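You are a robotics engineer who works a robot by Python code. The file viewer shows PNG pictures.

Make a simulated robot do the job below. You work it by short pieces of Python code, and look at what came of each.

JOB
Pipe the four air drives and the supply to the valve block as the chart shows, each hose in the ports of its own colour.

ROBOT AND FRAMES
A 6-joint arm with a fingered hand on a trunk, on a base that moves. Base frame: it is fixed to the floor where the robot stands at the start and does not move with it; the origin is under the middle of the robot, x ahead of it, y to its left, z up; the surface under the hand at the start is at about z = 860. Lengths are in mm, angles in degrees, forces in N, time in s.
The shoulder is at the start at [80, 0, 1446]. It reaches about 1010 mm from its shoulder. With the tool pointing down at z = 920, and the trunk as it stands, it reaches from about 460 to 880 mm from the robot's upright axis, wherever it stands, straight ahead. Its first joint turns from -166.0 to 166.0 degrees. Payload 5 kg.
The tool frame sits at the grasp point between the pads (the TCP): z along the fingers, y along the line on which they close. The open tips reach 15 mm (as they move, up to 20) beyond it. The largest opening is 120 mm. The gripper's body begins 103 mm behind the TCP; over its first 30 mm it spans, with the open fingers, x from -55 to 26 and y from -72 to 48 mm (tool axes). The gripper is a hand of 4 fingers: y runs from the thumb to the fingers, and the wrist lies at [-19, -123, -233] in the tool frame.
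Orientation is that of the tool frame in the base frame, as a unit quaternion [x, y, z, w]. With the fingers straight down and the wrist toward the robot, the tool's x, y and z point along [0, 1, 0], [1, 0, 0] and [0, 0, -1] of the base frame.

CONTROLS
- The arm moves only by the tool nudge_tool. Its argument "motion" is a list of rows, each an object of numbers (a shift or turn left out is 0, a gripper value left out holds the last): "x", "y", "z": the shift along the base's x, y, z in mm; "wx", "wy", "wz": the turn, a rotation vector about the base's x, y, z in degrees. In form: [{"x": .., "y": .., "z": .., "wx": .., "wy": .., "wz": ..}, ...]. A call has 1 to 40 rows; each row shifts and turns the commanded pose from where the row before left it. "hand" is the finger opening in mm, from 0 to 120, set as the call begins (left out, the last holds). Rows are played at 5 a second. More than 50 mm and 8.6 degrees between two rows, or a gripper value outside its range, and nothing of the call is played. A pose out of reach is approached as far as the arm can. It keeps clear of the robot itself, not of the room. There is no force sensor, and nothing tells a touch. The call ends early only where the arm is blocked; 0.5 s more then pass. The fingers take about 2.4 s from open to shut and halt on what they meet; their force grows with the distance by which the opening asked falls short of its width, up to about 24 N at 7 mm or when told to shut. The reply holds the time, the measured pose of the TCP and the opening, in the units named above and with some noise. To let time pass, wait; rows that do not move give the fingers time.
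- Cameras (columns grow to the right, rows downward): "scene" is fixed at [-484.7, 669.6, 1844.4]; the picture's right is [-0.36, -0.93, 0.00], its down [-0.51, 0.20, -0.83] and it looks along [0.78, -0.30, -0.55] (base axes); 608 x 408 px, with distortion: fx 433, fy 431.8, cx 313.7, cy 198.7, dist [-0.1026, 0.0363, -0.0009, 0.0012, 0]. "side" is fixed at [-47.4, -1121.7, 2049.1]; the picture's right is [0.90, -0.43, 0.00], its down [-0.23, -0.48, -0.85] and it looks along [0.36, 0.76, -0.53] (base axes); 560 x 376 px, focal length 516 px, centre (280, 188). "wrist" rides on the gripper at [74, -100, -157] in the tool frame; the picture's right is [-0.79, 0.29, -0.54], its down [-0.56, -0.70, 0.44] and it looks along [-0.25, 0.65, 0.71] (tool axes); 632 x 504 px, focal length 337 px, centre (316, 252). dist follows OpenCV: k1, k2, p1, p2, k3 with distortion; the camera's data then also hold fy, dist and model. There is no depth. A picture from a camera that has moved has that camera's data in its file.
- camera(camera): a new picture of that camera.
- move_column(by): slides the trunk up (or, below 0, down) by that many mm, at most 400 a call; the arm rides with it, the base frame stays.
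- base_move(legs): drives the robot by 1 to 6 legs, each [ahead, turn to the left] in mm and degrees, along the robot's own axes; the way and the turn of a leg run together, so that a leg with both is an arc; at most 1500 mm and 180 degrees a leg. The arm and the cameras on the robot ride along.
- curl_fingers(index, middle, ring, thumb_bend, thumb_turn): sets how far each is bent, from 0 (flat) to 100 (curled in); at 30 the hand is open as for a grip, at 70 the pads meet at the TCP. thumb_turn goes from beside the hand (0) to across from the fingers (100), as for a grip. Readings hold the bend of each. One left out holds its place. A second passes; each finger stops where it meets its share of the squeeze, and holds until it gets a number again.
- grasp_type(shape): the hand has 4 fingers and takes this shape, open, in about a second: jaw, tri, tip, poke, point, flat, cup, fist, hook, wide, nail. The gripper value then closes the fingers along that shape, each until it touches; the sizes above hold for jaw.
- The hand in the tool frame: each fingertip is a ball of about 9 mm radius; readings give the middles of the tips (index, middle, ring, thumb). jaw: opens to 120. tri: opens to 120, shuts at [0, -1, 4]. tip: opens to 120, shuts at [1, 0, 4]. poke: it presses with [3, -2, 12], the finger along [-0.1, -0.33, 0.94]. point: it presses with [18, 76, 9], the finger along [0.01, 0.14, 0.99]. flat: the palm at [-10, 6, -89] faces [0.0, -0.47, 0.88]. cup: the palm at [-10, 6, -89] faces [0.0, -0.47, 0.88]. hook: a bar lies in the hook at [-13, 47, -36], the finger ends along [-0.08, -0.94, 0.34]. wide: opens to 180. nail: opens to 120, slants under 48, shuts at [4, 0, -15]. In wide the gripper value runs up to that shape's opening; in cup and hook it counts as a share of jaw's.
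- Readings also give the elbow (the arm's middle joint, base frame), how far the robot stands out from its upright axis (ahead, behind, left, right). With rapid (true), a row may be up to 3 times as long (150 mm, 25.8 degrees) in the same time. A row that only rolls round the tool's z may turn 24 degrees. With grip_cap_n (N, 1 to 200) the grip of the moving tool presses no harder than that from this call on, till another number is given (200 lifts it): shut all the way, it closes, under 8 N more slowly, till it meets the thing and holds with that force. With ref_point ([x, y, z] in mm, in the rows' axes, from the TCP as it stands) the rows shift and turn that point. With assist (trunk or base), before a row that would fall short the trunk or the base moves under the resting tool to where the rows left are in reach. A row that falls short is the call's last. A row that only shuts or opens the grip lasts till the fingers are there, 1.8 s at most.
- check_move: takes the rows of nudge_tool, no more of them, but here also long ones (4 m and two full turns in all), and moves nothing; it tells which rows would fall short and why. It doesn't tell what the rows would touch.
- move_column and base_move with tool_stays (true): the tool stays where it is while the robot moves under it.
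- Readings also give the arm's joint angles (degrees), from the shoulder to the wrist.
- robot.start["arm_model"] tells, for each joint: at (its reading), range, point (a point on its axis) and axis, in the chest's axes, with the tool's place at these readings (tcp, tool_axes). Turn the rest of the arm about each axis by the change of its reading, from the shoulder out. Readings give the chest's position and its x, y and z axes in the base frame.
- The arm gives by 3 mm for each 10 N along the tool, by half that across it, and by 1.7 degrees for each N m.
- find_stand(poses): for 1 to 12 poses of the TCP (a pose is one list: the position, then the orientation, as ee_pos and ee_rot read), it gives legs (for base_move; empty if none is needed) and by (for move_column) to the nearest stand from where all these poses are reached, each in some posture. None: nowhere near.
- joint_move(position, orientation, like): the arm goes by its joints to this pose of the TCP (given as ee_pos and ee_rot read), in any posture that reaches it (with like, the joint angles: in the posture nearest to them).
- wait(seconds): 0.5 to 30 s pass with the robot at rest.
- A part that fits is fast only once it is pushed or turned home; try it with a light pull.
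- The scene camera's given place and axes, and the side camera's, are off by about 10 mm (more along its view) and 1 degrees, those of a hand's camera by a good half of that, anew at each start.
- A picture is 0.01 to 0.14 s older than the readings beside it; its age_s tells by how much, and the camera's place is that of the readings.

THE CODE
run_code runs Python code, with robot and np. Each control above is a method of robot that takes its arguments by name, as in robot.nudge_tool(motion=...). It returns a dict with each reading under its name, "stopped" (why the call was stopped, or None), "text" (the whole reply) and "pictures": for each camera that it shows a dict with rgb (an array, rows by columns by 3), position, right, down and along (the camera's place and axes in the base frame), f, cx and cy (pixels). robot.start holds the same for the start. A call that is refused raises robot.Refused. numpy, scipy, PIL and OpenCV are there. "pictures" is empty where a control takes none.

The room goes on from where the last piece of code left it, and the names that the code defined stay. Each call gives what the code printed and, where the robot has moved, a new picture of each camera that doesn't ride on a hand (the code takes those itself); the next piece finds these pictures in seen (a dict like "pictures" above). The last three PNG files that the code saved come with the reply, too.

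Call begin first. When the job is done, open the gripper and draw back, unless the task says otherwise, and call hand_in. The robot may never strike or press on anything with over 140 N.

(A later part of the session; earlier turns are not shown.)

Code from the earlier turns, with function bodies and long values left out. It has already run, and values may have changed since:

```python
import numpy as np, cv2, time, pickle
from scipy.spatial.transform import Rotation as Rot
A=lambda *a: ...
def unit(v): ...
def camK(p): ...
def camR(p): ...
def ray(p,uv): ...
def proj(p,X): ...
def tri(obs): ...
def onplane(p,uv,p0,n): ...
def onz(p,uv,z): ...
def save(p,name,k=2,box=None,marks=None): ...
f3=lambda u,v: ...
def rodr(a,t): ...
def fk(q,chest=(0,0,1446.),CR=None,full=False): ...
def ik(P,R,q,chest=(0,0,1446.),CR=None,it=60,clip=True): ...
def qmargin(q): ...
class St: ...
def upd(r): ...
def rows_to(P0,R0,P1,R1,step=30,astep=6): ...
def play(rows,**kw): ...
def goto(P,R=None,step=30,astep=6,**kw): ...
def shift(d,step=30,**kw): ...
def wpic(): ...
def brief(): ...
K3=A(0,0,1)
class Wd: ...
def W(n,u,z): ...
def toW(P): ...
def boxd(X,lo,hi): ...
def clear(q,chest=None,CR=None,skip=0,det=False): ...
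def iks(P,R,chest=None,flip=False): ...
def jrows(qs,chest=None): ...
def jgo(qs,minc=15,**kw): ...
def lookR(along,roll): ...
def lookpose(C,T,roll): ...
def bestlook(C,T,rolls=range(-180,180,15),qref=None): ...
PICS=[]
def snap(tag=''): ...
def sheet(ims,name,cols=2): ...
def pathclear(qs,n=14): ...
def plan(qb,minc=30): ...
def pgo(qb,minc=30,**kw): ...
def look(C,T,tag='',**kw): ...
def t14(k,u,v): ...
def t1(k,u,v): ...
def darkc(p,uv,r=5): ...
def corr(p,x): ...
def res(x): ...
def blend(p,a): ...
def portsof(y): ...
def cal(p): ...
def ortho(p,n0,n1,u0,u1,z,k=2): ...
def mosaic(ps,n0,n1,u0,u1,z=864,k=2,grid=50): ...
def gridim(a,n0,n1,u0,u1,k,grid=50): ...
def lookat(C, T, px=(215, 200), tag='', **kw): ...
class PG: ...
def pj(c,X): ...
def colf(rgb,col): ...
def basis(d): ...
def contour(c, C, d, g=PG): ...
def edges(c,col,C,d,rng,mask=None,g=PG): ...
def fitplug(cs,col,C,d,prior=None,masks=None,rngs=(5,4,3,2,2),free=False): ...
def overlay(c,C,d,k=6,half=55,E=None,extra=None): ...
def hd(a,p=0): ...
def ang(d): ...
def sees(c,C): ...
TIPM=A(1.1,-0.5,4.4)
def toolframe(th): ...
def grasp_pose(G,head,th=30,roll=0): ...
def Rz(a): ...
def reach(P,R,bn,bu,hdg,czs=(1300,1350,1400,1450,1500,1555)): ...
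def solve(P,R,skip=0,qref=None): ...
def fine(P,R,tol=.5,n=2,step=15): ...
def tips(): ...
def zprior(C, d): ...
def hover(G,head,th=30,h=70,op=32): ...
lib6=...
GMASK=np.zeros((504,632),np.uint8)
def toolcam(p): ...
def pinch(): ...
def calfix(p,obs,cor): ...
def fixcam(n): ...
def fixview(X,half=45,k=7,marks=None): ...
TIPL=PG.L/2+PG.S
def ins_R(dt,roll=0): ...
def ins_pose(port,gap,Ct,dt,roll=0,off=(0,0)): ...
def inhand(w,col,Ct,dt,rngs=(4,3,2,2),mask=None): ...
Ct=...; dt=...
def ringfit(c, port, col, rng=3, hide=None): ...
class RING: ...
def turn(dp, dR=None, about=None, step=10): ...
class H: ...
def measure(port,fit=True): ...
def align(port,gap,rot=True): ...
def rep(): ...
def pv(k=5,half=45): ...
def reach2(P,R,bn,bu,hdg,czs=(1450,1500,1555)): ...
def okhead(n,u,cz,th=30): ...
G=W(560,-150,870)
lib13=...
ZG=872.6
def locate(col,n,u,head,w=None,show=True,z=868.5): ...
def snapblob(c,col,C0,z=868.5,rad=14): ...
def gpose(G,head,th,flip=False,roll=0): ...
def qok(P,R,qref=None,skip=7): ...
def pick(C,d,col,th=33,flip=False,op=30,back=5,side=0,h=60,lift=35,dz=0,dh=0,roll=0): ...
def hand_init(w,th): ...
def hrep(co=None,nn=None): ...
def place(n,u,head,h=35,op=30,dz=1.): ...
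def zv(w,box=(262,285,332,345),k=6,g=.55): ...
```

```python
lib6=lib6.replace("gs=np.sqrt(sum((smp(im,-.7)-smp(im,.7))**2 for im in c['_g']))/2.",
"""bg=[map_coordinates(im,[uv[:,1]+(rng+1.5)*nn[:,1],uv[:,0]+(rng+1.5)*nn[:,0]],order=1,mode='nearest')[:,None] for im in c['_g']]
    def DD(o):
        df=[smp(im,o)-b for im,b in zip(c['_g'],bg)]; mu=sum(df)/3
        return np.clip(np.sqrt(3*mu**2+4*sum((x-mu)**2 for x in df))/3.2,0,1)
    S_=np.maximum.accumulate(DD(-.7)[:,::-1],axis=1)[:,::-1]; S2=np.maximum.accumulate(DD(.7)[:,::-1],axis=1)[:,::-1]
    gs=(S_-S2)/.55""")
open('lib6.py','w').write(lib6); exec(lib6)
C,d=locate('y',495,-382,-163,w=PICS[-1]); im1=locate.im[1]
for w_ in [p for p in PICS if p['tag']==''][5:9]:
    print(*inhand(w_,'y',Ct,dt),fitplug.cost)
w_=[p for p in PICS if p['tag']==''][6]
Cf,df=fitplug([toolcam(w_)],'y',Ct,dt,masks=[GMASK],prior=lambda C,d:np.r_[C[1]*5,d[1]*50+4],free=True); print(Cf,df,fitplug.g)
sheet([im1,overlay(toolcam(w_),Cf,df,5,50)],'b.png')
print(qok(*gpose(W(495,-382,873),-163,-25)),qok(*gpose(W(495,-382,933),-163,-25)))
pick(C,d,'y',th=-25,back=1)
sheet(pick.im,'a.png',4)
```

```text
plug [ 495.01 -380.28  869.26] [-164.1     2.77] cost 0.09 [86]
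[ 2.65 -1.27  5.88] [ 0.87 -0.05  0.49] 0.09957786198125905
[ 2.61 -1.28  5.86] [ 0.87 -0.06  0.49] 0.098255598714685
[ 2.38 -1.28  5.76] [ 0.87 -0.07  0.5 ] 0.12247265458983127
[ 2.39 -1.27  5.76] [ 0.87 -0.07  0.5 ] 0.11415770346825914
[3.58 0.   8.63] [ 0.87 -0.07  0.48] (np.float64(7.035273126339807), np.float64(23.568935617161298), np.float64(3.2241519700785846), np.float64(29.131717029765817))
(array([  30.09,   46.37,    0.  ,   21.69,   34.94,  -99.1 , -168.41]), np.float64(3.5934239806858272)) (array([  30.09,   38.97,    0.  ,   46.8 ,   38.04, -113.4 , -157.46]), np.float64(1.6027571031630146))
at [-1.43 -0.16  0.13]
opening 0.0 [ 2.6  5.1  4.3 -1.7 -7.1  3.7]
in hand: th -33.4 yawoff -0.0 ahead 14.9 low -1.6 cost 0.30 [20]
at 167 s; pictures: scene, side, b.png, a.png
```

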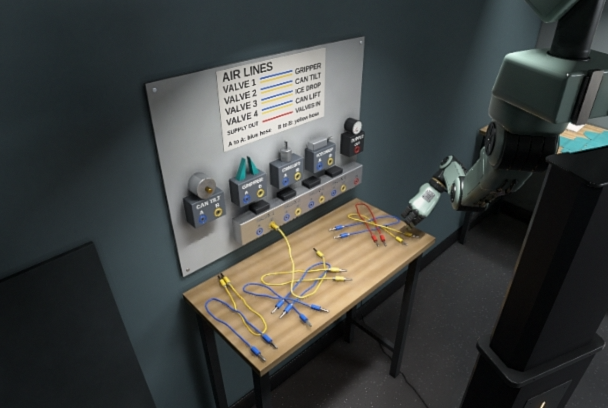

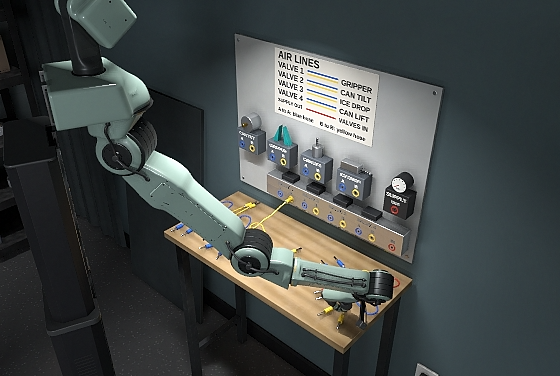

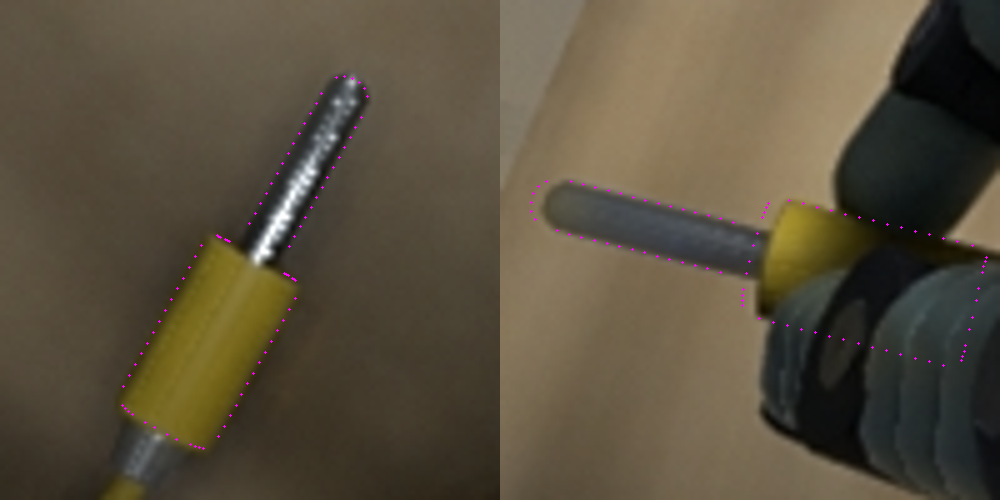

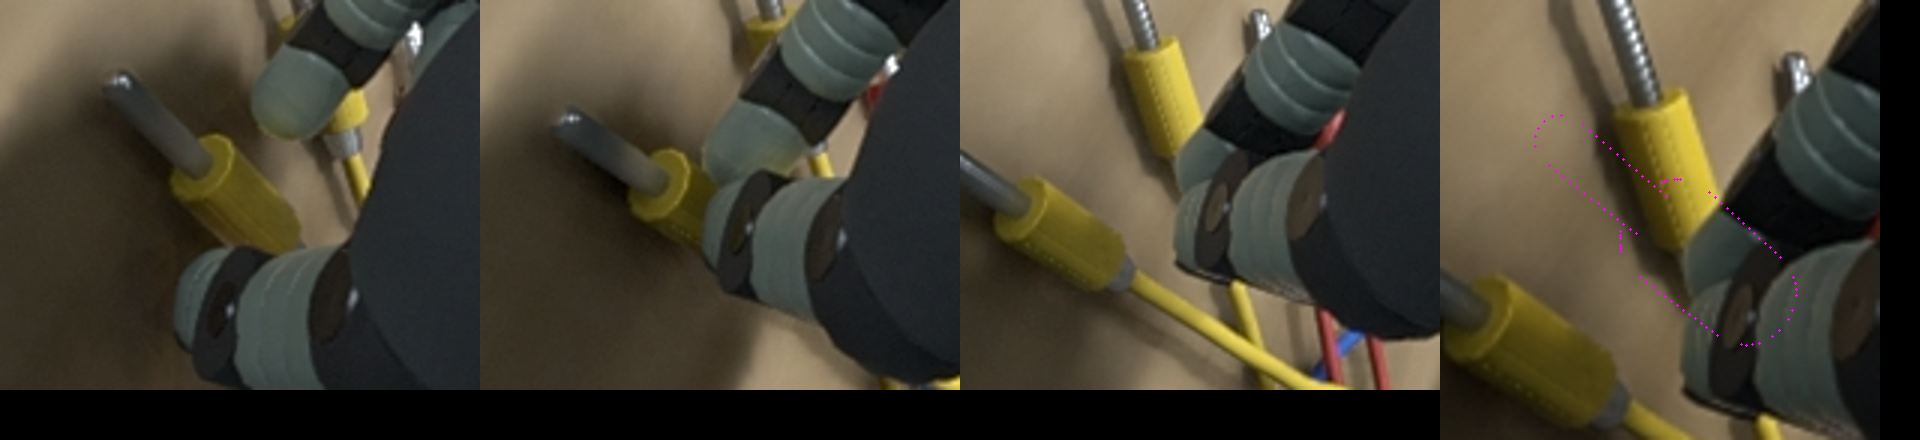

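```python
shift([0,0,15])
P,R=gpose(W(520,-200,960),60,0); pgo(solve(P,R))
r=upd(robot.grasp_type(shape='nail')); print(r['opening'],r['fingertips'],r['bend'])
ims=[]
for op in (48,36,28,20,14,0):
    play([{}],hand=op); upd(robot.wait(seconds=1)); w=snap(); print(op,St.r['opening'],tips().ravel(),St.r['bend']); ims.append(zv(w,(225,235,405,405),3,.7))
    if op==14: fv=fixview(St.P+K3*20,25,10)
sheet(ims+fv,'a.png',4)
```

```text
113.6 [[-0.2, 61.3, 5.9], [-12.1, -3.9, -56.0], [-32.6, -9.2, -65.0], [-0.3, -67.2, 3.0]] [33.0, 93.0, 95.0, 32.0, 97.0]
48 48.0 [  2.4  32.2 -15.2 -12.1  -3.9 -56.  -32.6  -9.2 -65.    2.6 -34.2 -15.7] [64.0, 93.0, 95.0, 42.0, 100.0]
36 35.3 [  3.   27.3 -15.5 -12.1  -3.9 -56.  -33.4  -8.2 -64.3   3.1 -28.7 -16.8] [70.0, 93.0, 95.0, 48.0, 100.0]
28 28.0 [  3.5  23.  -15.4 -12.1  -3.9 -56.  -32.2  -7.8 -64.8   3.  -23.3 -16.3] [71.0, 93.0, 95.0, 48.0, 100.0]
20 20.5 [  3.8  19.5 -14.8 -11.7  -4.  -54.9 -33.4  -8.4 -65.5   2.5 -19.9 -15.9] [72.0, 93.0, 95.0, 48.0, 100.0]
14 13.5 [  5.7  16.8 -15.2 -12.7  -3.5 -57.  -33.4  -8.4 -65.5   2.8 -16.8 -17. ] [73.0, 93.0, 95.0, 48.0, 100.0]
0 0.3 [  5.9   4.  -16.3 -11.   -2.2 -69.2 -33.9  -4.1 -79.    3.   -8.2 -16.6] [76.0, 100.0, 100.0, 54.0, 100.0]
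at 192 s; pictures: scene, side
```

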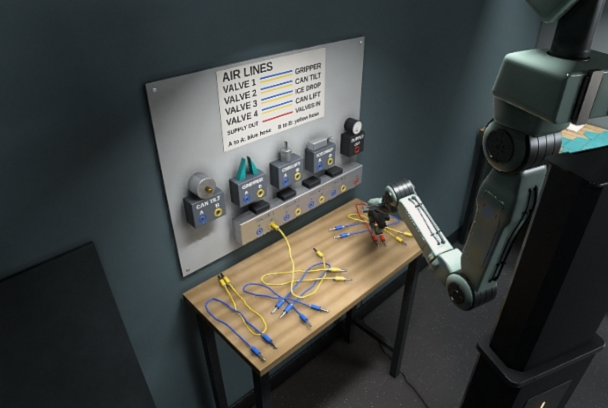

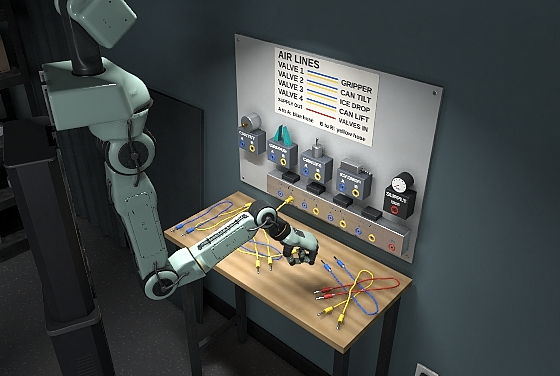

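View /workdir/runs/start0/a.png

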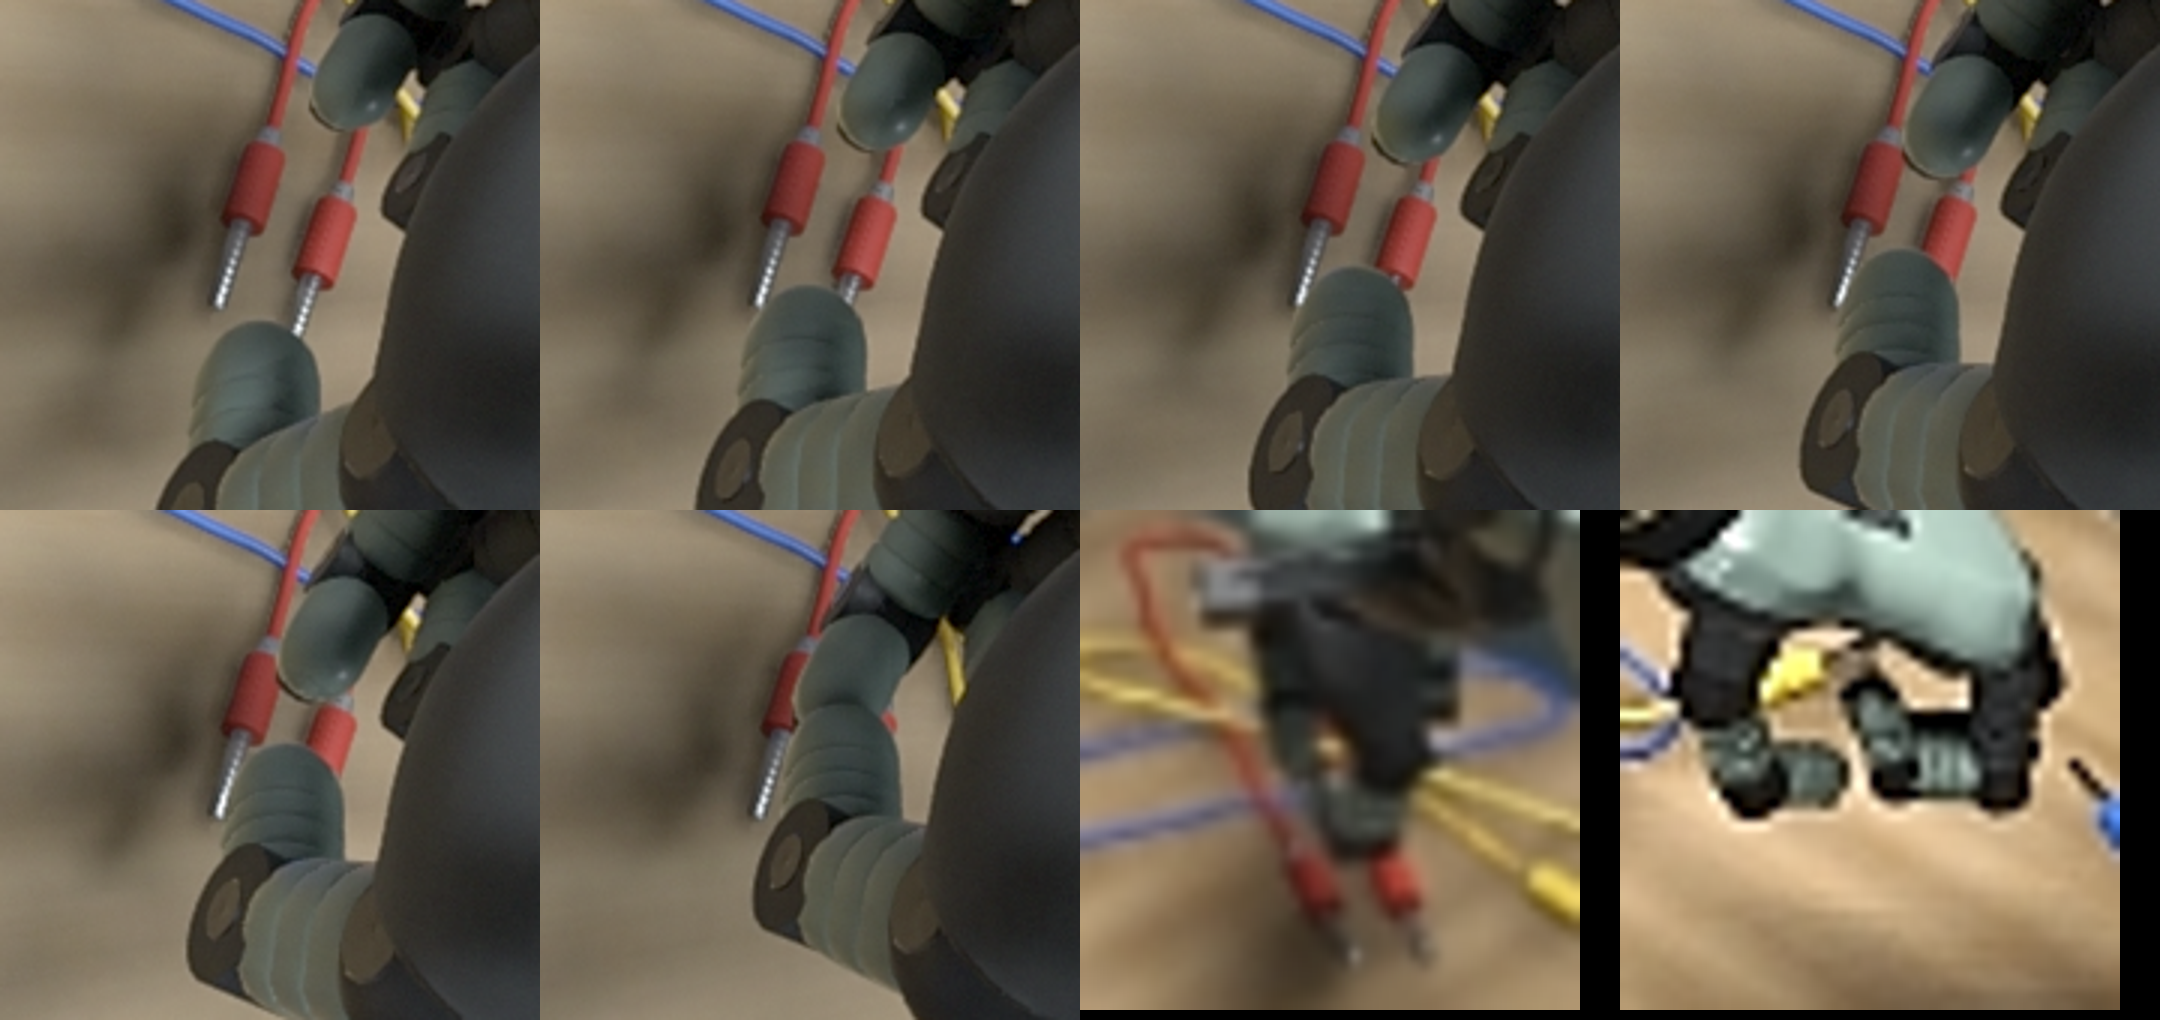

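```python
upd(robot.grasp_type(shape='tip'))
G=W(560,-150,870)
for th,op in ((0,24),(-20,24),(20,24),(30,16)):
    P,R=grasp_pose(G+K3*40,60,th); pgo(solve(P,R),hand=op); fine(*grasp_pose(G+K3*10,60,th)); z0=toW(St.P+St.R@TIPM)[2]; t0=tips(); o=[]
    for i in range(1,9):
        shift([0,0,-2]); z=toW(St.P+St.R@TIPM)[2]; o.append((round(z0-2*i,1),round(z,1),round(np.abs(tips()-t0)[[0,3]].max(),1)))
        if z-(z0-2*i)>3: break
    print(th,np.array(o).T)
    shift([0,0,40])
play([{}],hand=30)
C,d=locate('y',492,-385,-155); sheet(locate.im,'a.png')
```

```text
0 [[878.6 876.6 874.6 872.6 870.6 868.6]
 [879.4 877.8 875.9 874.5 871.7 871.6]
 [  0.    0.    0.    0.    0.    0. ]]
-20 [[877.7 875.7 873.7 871.7 869.7 867.7]
 [878.5 876.1 874.1 872.8 872.5 872.1]
 [  0.    0.    0.    0.    0.9   1.2]]
20 [[878.  876.  874.  872.  870.  868. ]
 [877.4 875.7 874.1 872.2 872.  871.9]
 [  0.    0.    0.    0.    1.2   0.8]]
30 [[877.6 875.6 873.6 871.6 869.6 867.6]
 [877.5 876.3 873.3 872.4 872.2 871.1]
 [  0.    0.    0.    0.    1.7   1.7]]
plug [ 495.89 -383.34  869.17] [-159.48    2.5 ] cost 0.17 [86]
at 228 s; pictures: scene, side, a.png
```

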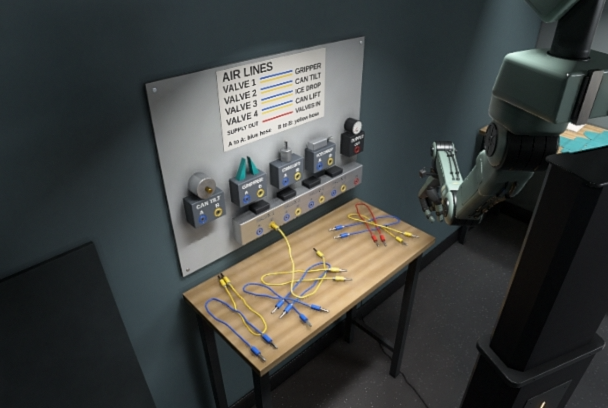

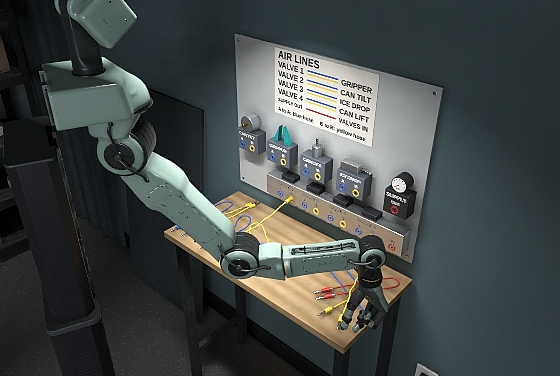

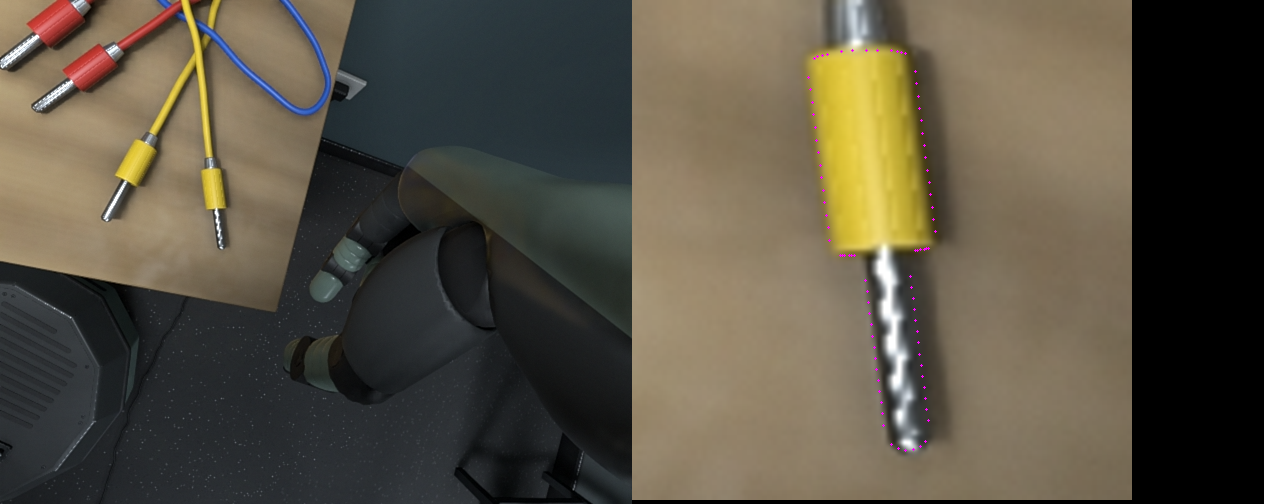

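```python
def zprior(C,d):
    p=np.arcsin(d[2]); return A([(C[2]-(868.6+13.5*abs(np.sin(p))))/1.0, max(0,abs(np.degrees(p)+4.5)-5)/1.5])
ZG=870.8
def descend(G,head,th,flip=False,op=30,h=60,roll=0):
    q,m=qok(*gpose(G+K3*h,head,th,flip,roll)); q2,m2=qok(*gpose(G,head,th,flip,roll),q)
    if min(m,m2)<0: raise Exception('unreachable %s %s'%(m,m2))
    pgo(q,hand=op)
    goto(*gpose(G+K3*22,head,th,flip,roll),step=20); upd(robot.wait(seconds=.5))
    goto(*gpose(G+K3*14,head,th,flip,roll),step=12); e1=G+K3*14-St.P-St.R@TIPM
    shift(A(e1[0]*.5,e1[1]*.5,e1[2]*.5-14),step=5); print('at',toW(St.P+St.R@TIPM-G))
head=ang(d)[0]; G=C.copy(); G[2]=ZG
descend(G,head,22,True); ims=[zv(snap(),(225,255,385,385),3,.8)]
for op,cap in ((18,200),(0,6),(0,12),(0,200)):
    play([{}],hand=op,grip_cap_n=cap); upd(robot.wait(seconds=.7)); w=snap(); print(op,cap,St.r['opening'],tips()[[0,3]].ravel(),toW(St.P+St.R@TIPM-G)); ims.append(zv(w,(225,255,385,385),3,.8))
    if op==0 and cap==6:
        shift([0,0,12],step=6); w=snap(); print('lifted',St.r['opening'],tips()[[0,3]].ravel()); ims.append(zv(w,(225,255,385,385),3,.8))
sheet(ims,'a.png',3)
```

```text
at [1.36 0.19 1.74]
18 200 16.9 [  1.7  15.    4.3   0.8 -14.8   3.3] [0.04 0.44 0.44]
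0 6 16.7 [  1.2  13.4   4.3   0.6 -15.8   1.8] [0.09 0.31 0.14]
lifted 16.2 [  2.5  14.1   4.3   1.  -16.7   2.8]
0 12 14.6 [  3.9  11.9   3.9   0.9 -15.5   2.2] [-0.1   0.39  9.43]
0 200 13.4 [  2.3  11.2   3.4   1.6 -13.5   2.6] [-0.1   0.39  9.43]
at 243 s; pictures: scene, side, a.png
```

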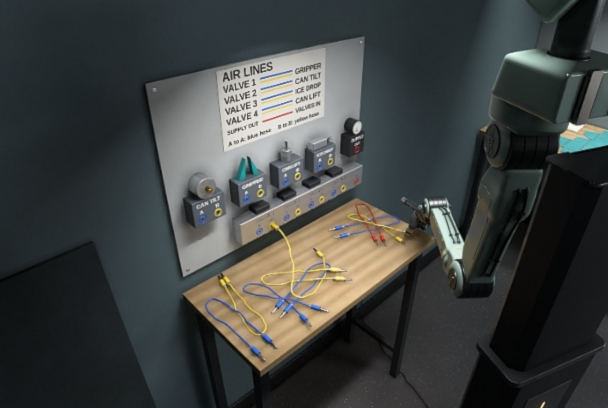

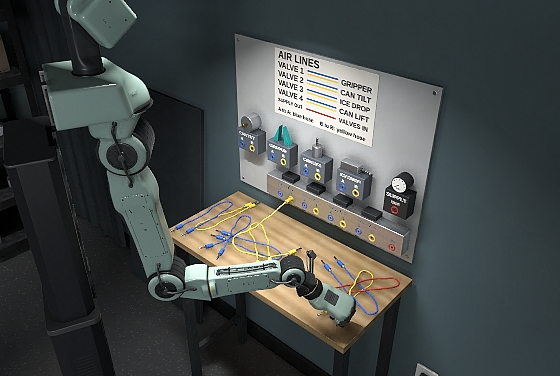

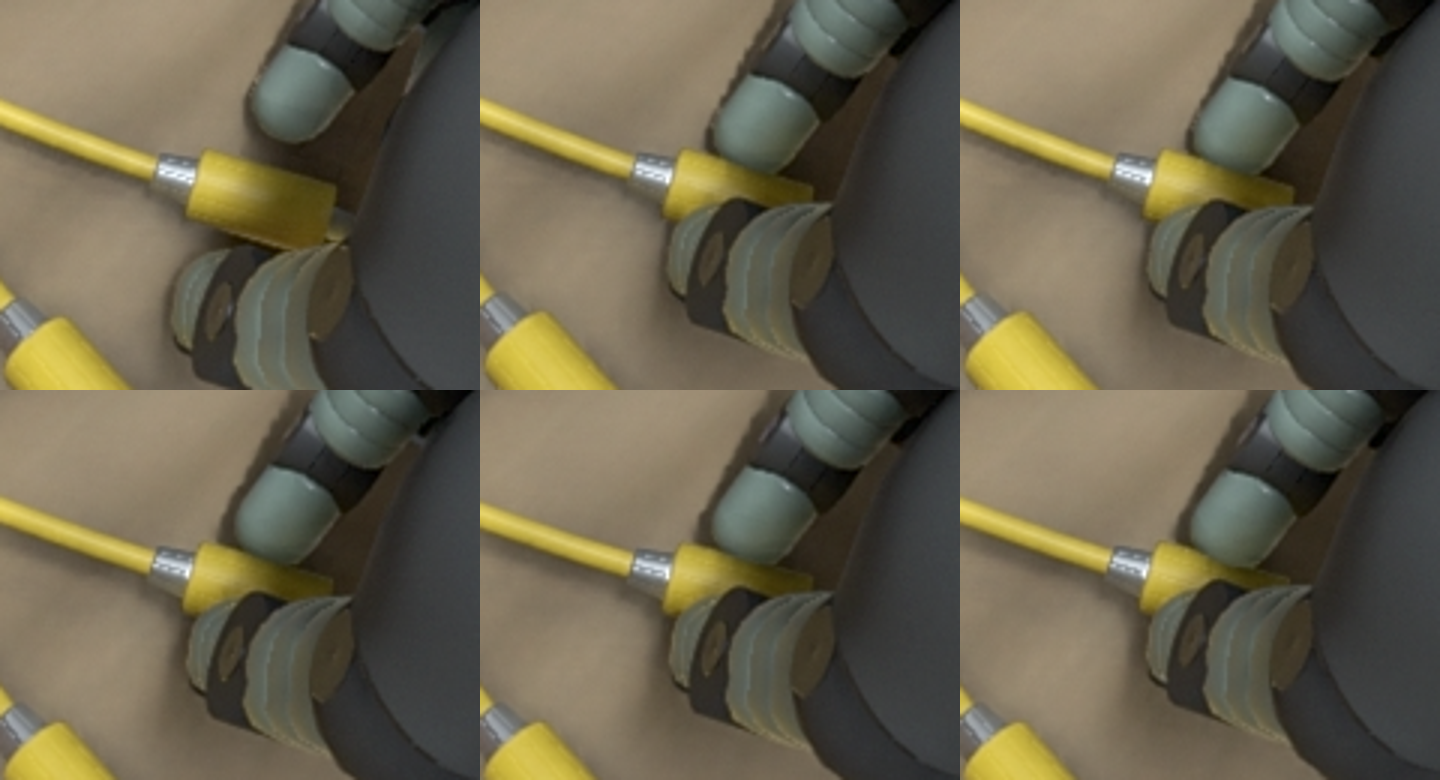

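```python
lib14=r'''
ZG=870.8
def zprior(C,d):
    p=np.arcsin(d[2]); return A([(C[2]-(868.6+13.5*abs(np.sin(p))))/1.0, max(0,abs(np.degrees(p)+4.5)-5)/1.5])
def descend(G,head,th,flip=False,op=30,h=60,roll=0):
    q,m=qok(*gpose(G+K3*h,head,th,flip,roll)); q2,m2=qok(*gpose(G,head,th,flip,roll),q)
    if min(m,m2)<0: raise Exception('unreachable %s %s'%(m,m2))
    pgo(q,hand=op,grip_cap_n=200)
    goto(*gpose(G+K3*22,head,th,flip,roll),step=20); upd(robot.wait(seconds=.5))
    goto(*gpose(G+K3*14,head,th,flip,roll),step=12); e1=G+K3*14-St.P-St.R@TIPM
    shift(A(e1[0]*.5,e1[1]*.5,e1[2]*.5-14),step=5); print('at',toW(St.P+St.R@TIPM-G))
def grip(lift=35):
    ws=[snap()]
    play([{}],hand=18); upd(robot.wait(seconds=.5)); play([{}],hand=0,grip_cap_n=6); upd(robot.wait(seconds=.5)); o1=St.r['opening']; ws.append(snap())
    shift([0,0,12],step=6); play([{}],hand=0,grip_cap_n=12); upd(robot.wait(seconds=.5)); play([{}],hand=0,grip_cap_n=200); upd(robot.wait(seconds=.5))
    if lift>12: shift([0,0,lift-12],step=10)
    ws.append(snap()); print('opening',o1,St.r['opening'],tips()[[0,3]].ravel())
    pick.im=[zv(x,(225,255,385,385),3,.8) for x in ws]; return ws[-1]
def pick(C,d,col,th=33,flip=False,op=30,back=3,side=0,h=60,lift=35,dz=0,dh=0,roll=0):
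    head=ang(d)[0]+dh; G=C-hd(head)*back*(0 if flip else 1)+np.cross(K3,hd(head))*side; G[2]=ZG+dz
    descend(G,head,th,flip,op,h,roll); H.col=col; H.th=th; H.flip=flip
    w=grip(lift)
    if not flip and St.r['opening']>5: hand_init(w,th); pick.im.append(overlay(toolcam(w),H.C,H.d,4,52))
def carry(n,u,z,head,step=20,astep=5):
    P,R=gpose(W(n,u,z),head,H.th,H.flip); lin(P,R,step,astep)
def lincheck(P,R,N=12):
    q=St.q.copy(); m=1e9; dv=Rot.from_matrix(R@St.R.T).as_rotvec()
    for t in np.linspace(0,1,N+1)[1:]:
        q,e=ik(St.P+(P-St.P)*t,Rot.from_rotvec(dv*t).as_matrix()@St.R,q,St.chest,St.CR)
        m=min(m,-99 if e>.5 else min(qmargin(q),clear(q,skip=7)+5))
    return m
def lin(P,R,step=20,astep=5):
    m=lincheck(P,R)
    if m<0: raise Exception('line not feasible %s'%m)
    r=goto(P,R,step=step,astep=astep)
    if 'out of reach' in r['text']: raise Exception([l for l in r['text'].split('\n') if 'reach' in l])
def place(n,u,head,h=35,op=30,dz=2.):
    carry(n,u,ZG+h,head); carry(n,u,ZG+dz+8,head,12); shift([0,0,-8],step=5)
    play([{}],hand=op); upd(robot.wait(seconds=.5)); shift([0,0,45],step=15)
'''
open('lib14.py','w').write(lib14); exec(lib14)
H.th=22; H.flip=True; H.col='y'
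shift([0,0,35],step=12)
carry(505,-300,915,160)
print(St.r['opening'])
for hh in (110,115,120,125): print(hh,lincheck(*gpose(W(530,-205,906),hh,22,True)))
```

```text
0.2
110 -99
115 -99
120 -99
125 1.5229161636202662
at 246 s; pictures: scene, side
```

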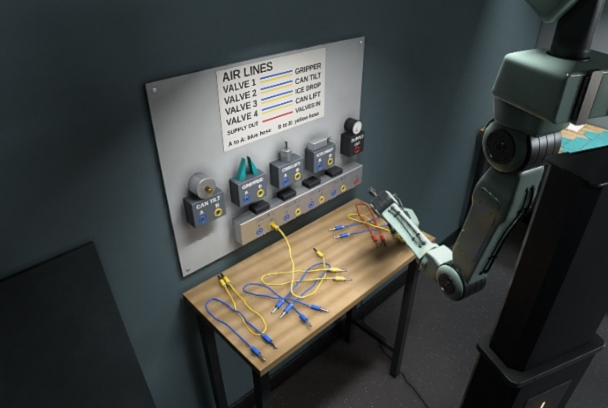

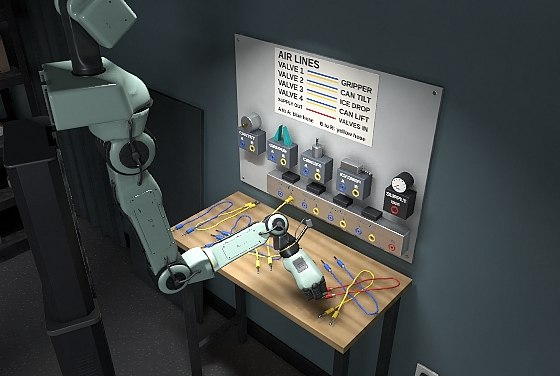

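```python
shift([0,0,50],hand=30)
w=lookat((520,-330,1130),(530,-340,865))
sheet([save(w,None,1.3),mosaic([w],400,700,-470,-170,k=2.2)],'a.png')
```

```text
at 250 s; pictures: scene, side, a.png
```

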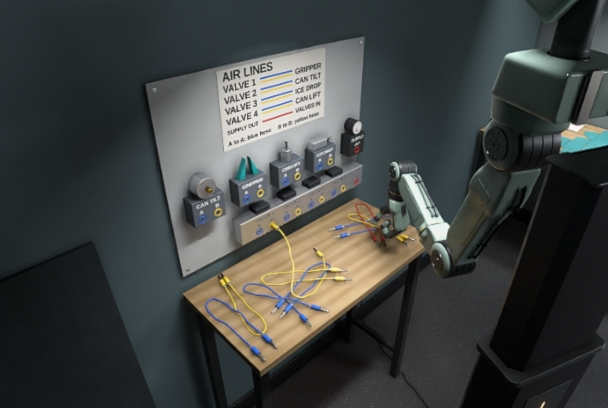

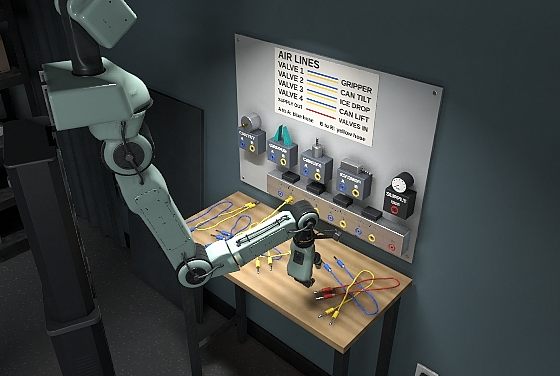

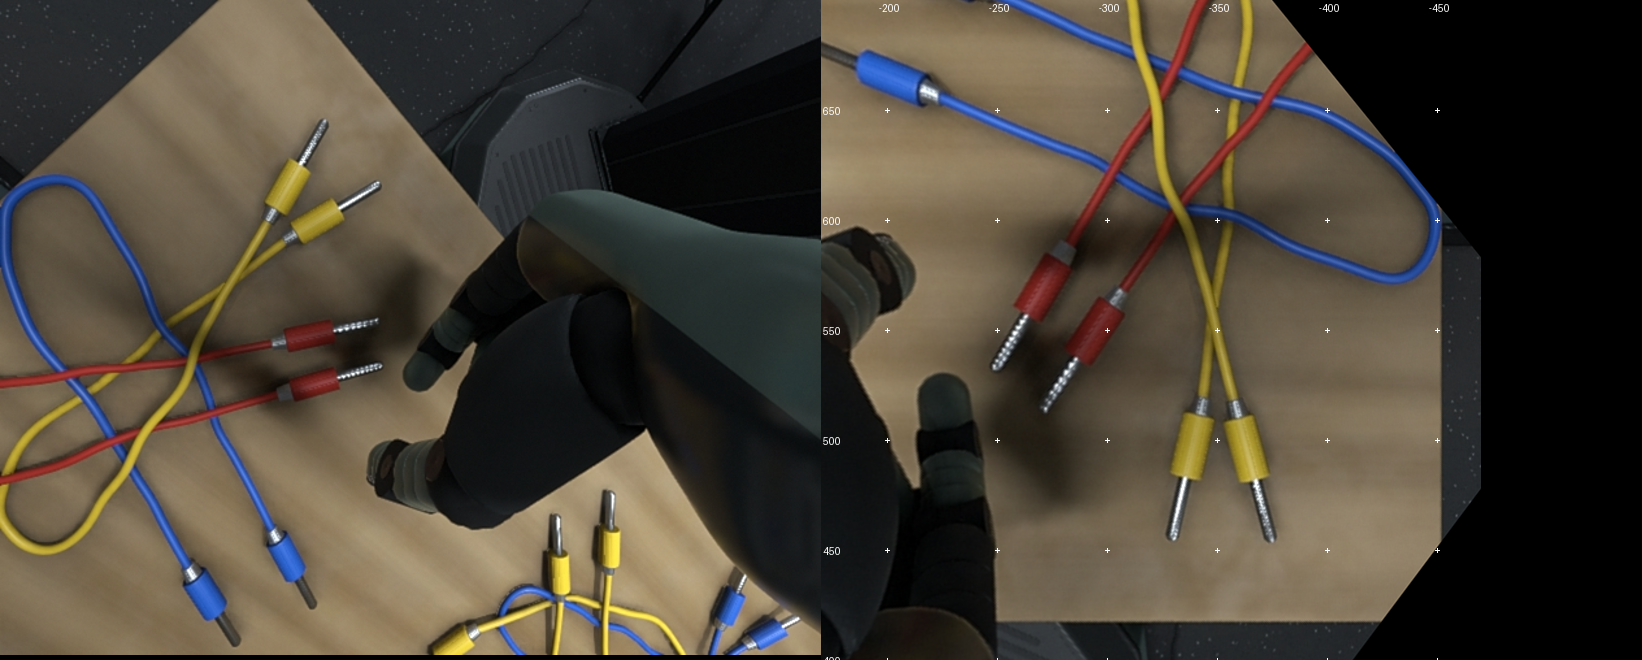

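```python
C,d=locate('b',664,-204,66); li=locate.im
head=ang(d)[0]; G=C-hd(head)*3; G[2]=ZG; H.col='b'; H.th=33; H.flip=False
descend(G,head,33); ims=[zv(snap(),(225,255,385,385),3,.8)]
play([{}],hand=18); upd(robot.wait(seconds=.5)); play([{}],hand=0,grip_cap_n=6); upd(robot.wait(seconds=.5))
shift([0,0,14],step=6); w=snap(); hand_init(w,33)
for cap in (6,10,15):
    play([{}],hand=0,grip_cap_n=cap)
    for t in (0.5,3,6):
        upd(robot.wait(seconds=t)); w=snap(); H.C,H.d=inhand(w,'b',H.C,H.d); print(cap,St.r['opening'],tips()[[0,3]].ravel(),pj(toolcam(w),[H.C,H.C+H.d*TIPL]).ravel(),end=' '); hrep()
    ims.append(overlay(toolcam(w),H.C,H.d,4,52))
sheet(ims,'a.png',4)
```

```text
plug [ 661.48 -204.04  869.49] [67.04 -1.79] cost 0.23 [86]
at [-1.46 -0.12  1.54]
in hand: th 32.7 yawoff -2.4 ahead 5.3 low 21.0 cost 0.21 [49]
6 0.0 [ 3.8  4.6  4.9  0.5 -8.1  2.7] [303.86 334.05 237.38 325.03] in hand: th 29.5 yawoff 6.4 ahead 2.6 low 17.0 cost 0.25 [51]
6 0.0 [ 3.8  4.6  4.9  0.5 -8.1  2.7] [303.85 334.1  237.34 325.06] in hand: th 29.4 yawoff 6.3 ahead 2.6 low 17.1 cost 0.26 [51]
6 0.0 [ 3.8  4.6  4.9  0.5 -8.1  2.7] [303.86 334.05 237.39 325.06] in hand: th 29.6 yawoff 6.4 ahead 2.7 low 17.0 cost 0.25 [51]
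10 0.0 [ 2.9  4.4  5.   0.2 -7.7  3.6] [303.59 334.13 237.45 325.02] in hand: th 29.2 yawoff 3.1 ahead 3.0 low 17.6 cost 0.17 [51]
10 0.0 [ 2.9  4.4  5.   0.2 -7.7  3.6] [303.58 334.16 237.39 324.99] in hand: th 29.0 yawoff 3.1 ahead 2.9 low 17.6 cost 0.19 [51]
10 0.0 [ 2.9  4.4  5.   0.2 -7.7  3.6] [303.58 334.15 237.42 325.01] in hand: th 29.1 yawoff 3.1 ahead 3.0 low 17.6 cost 0.18 [51]
15 0.0 [ 3.1  3.8  4.8 -4.1 -7.7  3.1] [304.25 333.83 237.98 325.3 ] in hand: th 7.2 yawoff 11.1 ahead -1.6 low 16.3 cost 0.48 [50]
15 0.0 [  3.1   3.8   4.8  -3.3 -10.    4.1] [304.2  334.14 237.61 325.05] in hand: th 10.7 yawoff 5.4 ahead -2.0 low 17.5 cost 0.16 [50]
15 0.0 [  3.1   3.8   4.8  -3.3 -10.    4.1] [304.23 334.14 237.59 325.07] in hand: th 10.8 yawoff 5.4 ahead -1.9 low 17.4 cost 0.16 [50]
at 300 s; pictures: scene, side, a.png
```

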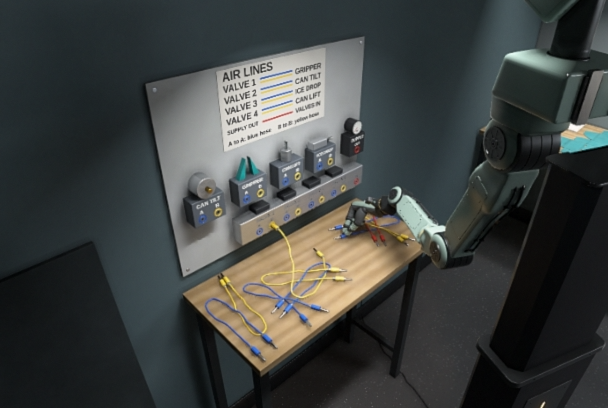

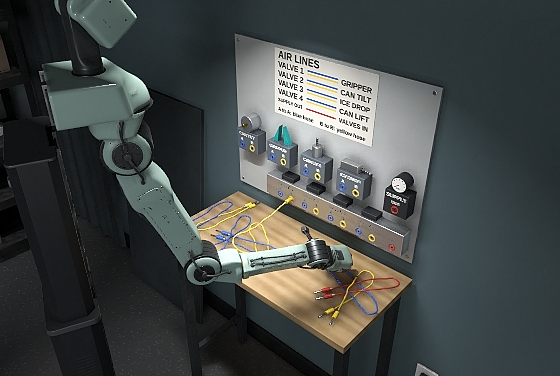

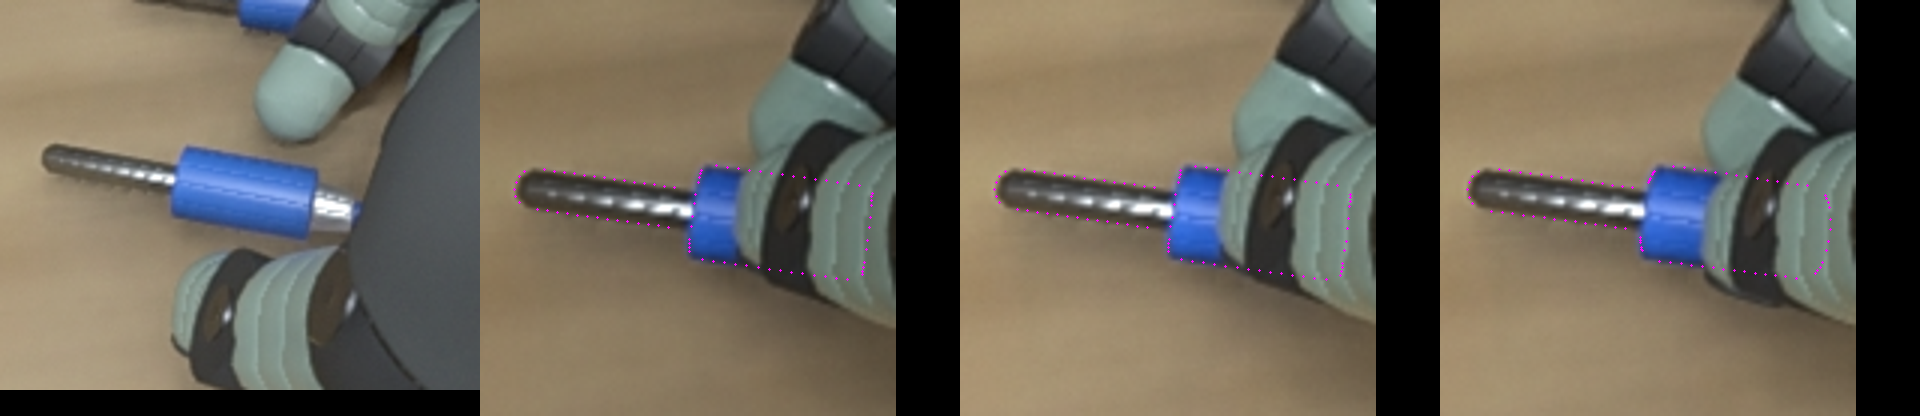

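```python
def trial(C,d,th=33,back=0,dz=0,roll=0,caps=(3,),pre=20,lift=14):
    head=ang(d)[0]; G=C-hd(head)*back; G[2]=ZG+dz; H.th=th; H.flip=False
    descend(G,head,th,roll=roll,op=26); ims=[]
    def lg(s):
        w=snap(); print(s,St.r['opening'],tips()[[0,3]].ravel(),'z %.1f'%(St.P+St.R@TIPM)[2],end=' | '); hand_init(w,th); ims.append(zv(w,(225,275,365,365),3,.8))
    if pre: play([{}],hand=pre); upd(robot.wait(seconds=.5)); lg('pre')
    play([{}],hand=0,grip_cap_n=caps[0]); upd(robot.wait(seconds=1)); lg('cap')
    shift([0,0,lift],step=4); lg('lift')
    for cp in caps[1:]:
        if St.r['opening']<5: break
        play([{}],hand=0,grip_cap_n=cp); upd(robot.wait(seconds=3)); lg('cap%d'%cp)
    return ims
play([{}],hand=26,grip_cap_n=200); w=snap()
C,d=fitplug([cal(w)],'b',C,d,prior=zprior,rngs=(6,4,3,2)); print(toW(C),ang(d))
shift([0,0,20])
ims=trial(C,d,caps=(3,6,10))
sheet(ims,'a.png',4)
```

```text
[ 659.53 -201.79  870.26] [72.39  3.23]
at [-0.92 -0.53  1.72]
pre 20.4 [  2.   17.6   4.8   0.2 -18.9   3.2] z 872.8 | in hand: th 30.5 yawoff -0.4 ahead -0.4 low 0.7 cost 0.15 [56]
cap 12.0 [  2.   12.4   4.9   0.3 -16.    2.3] z 872.8 | in hand: th 29.4 yawoff -0.9 ahead 0.1 low 3.0 cost 0.13 [57]
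lift 12.0 [  2.   12.4   4.9   0.3 -16.    2.3] z 885.7 | in hand: th 26.9 yawoff -1.2 ahead 0.1 low 3.4 cost 0.15 [56]
cap6 9.3 [  1.7  13.1   5.2  -0.3 -15.2   3.2] z 885.7 | in hand: th 28.9 yawoff 0.3 ahead 1.2 low 3.9 cost 0.10 [56]
cap10 9.4 [  2.3  12.9   4.3   0.4 -13.9   3. ] z 885.7 | in hand: th 26.0 yawoff -2.2 ahead 0.4 low 5.3 cost 0.17 [56]
at 323 s; pictures: scene, side, a.png
```

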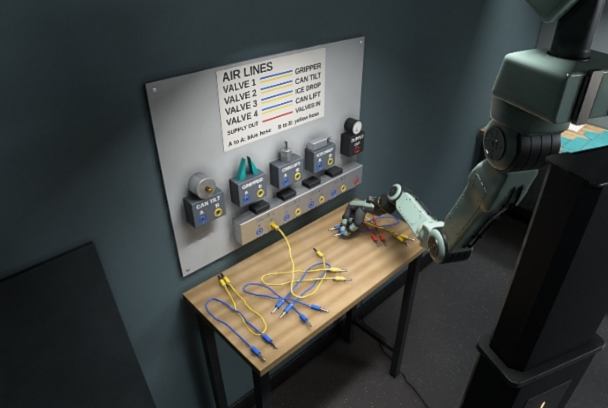

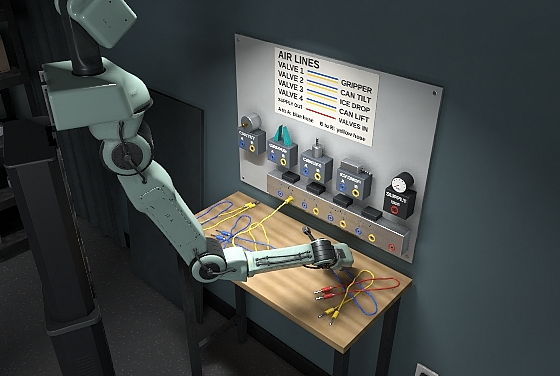

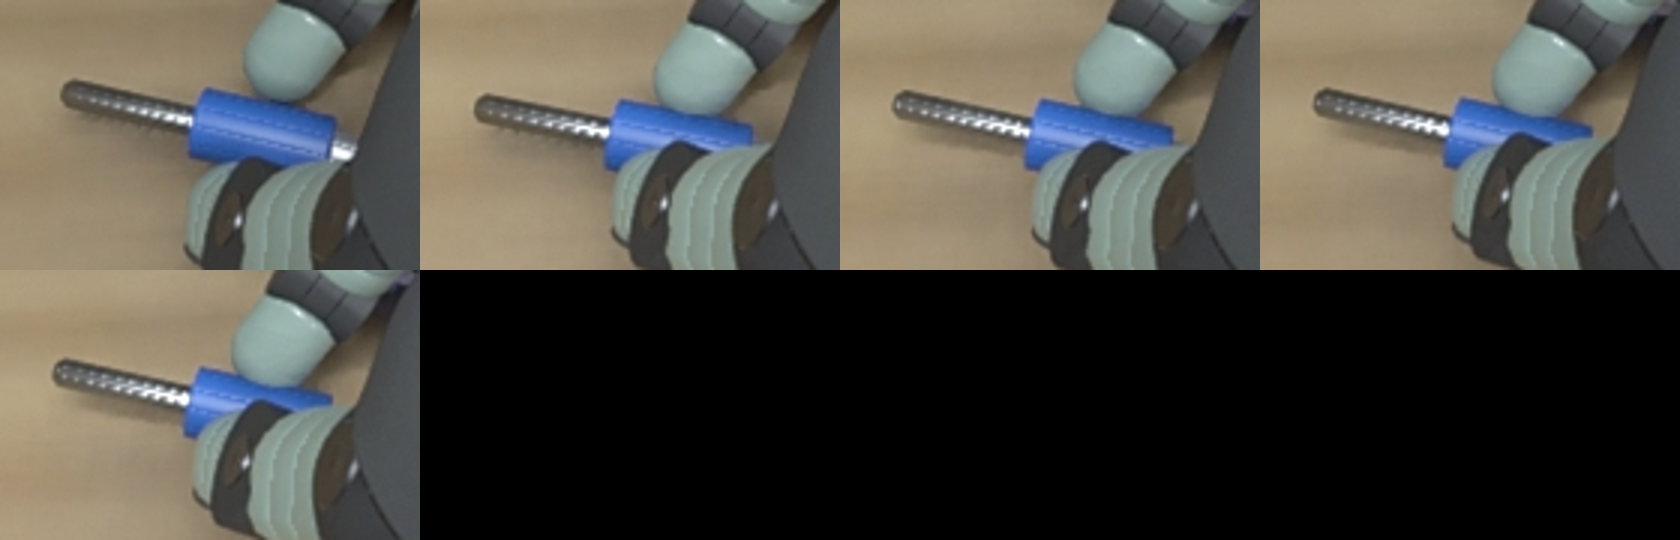

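```python
ims=[]
def lg(s):
    w=snap(); H.C,H.d=inhand(w,H.col,H.C,H.d); print(s,St.r['opening'],tips()[[0,3]].ravel(),St.r['bend'],pj(toolcam(w),[H.C,H.C+H.d*TIPL]).ravel(),end=' | '); hrep(); ims.append(zv(w,(225,275,365,365),3,.8))
lg('10'); upd(robot.wait(seconds=10)); lg('10+10s')
play([{}],hand=0,grip_cap_n=4); upd(robot.wait(seconds=1)); lg('4'); upd(robot.wait(seconds=10)); lg('4+10s')
play([{}],hand=0,grip_cap_n=2); upd(robot.wait(seconds=1)); lg('2')
play([{}],hand=0,grip_cap_n=4); upd(robot.wait(seconds=1)); lg('4')
sheet(ims,'a.png',4)
```

```text
10 9.4 [  2.3  12.9   4.3   0.4 -13.9   3. ] [67.0, 100.0, 100.0, 67.0, 100.0] [309.83 323.3  241.99 307.67] | in hand: th 26.0 yawoff -2.2 ahead 0.4 low 5.3 cost 0.17 [56]
10+10s 8.1 [  2.3  12.9   4.3   0.4 -13.9   3.3] [67.0, 100.0, 100.0, 67.0, 100.0] [308.99 323.2  241.93 305.63] | in hand: th 25.4 yawoff -0.8 ahead 0.8 low 5.6 cost 0.16 [56]
4 0.1 [ 3.1  6.5  4.7  0.3 -9.2  3.6] [68.0, 94.0, 96.0, 70.0, 100.0] [308.16 330.62 241.28 315.81] | in hand: th 20.7 yawoff 0.6 ahead -1.6 low 13.6 cost 0.14 [20]
4+10s 0.1 [ 2.9  5.4  5.3  0.1 -8.9  2.8] [69.0, 98.0, 100.0, 70.0, 100.0] [309.42 334.63 244.05 319.28] | in hand: th 8.0 yawoff -3.0 ahead -6.2 low 15.1 cost 0.09 [47]
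2 0.1 [ 3.3  6.2  4.8  0.4 -8.6  4.5] [67.0, 95.0, 97.0, 70.0, 100.0] [308.57 334.41 244.1  319.42] | in hand: th 12.8 yawoff -2.2 ahead -6.3 low 20.0 cost 0.06 [48]
4 0.1 [ 4.   6.4  5.1 -1.2 -8.2  3.7] [68.0, 98.0, 99.0, 70.0, 100.0] [308.85 333.94 244.43 319.59] | in hand: th 9.9 yawoff 5.0 ahead -6.6 low 18.9 cost 0.14 [48]
at 351 s; pictures: scene, side, a.png
```

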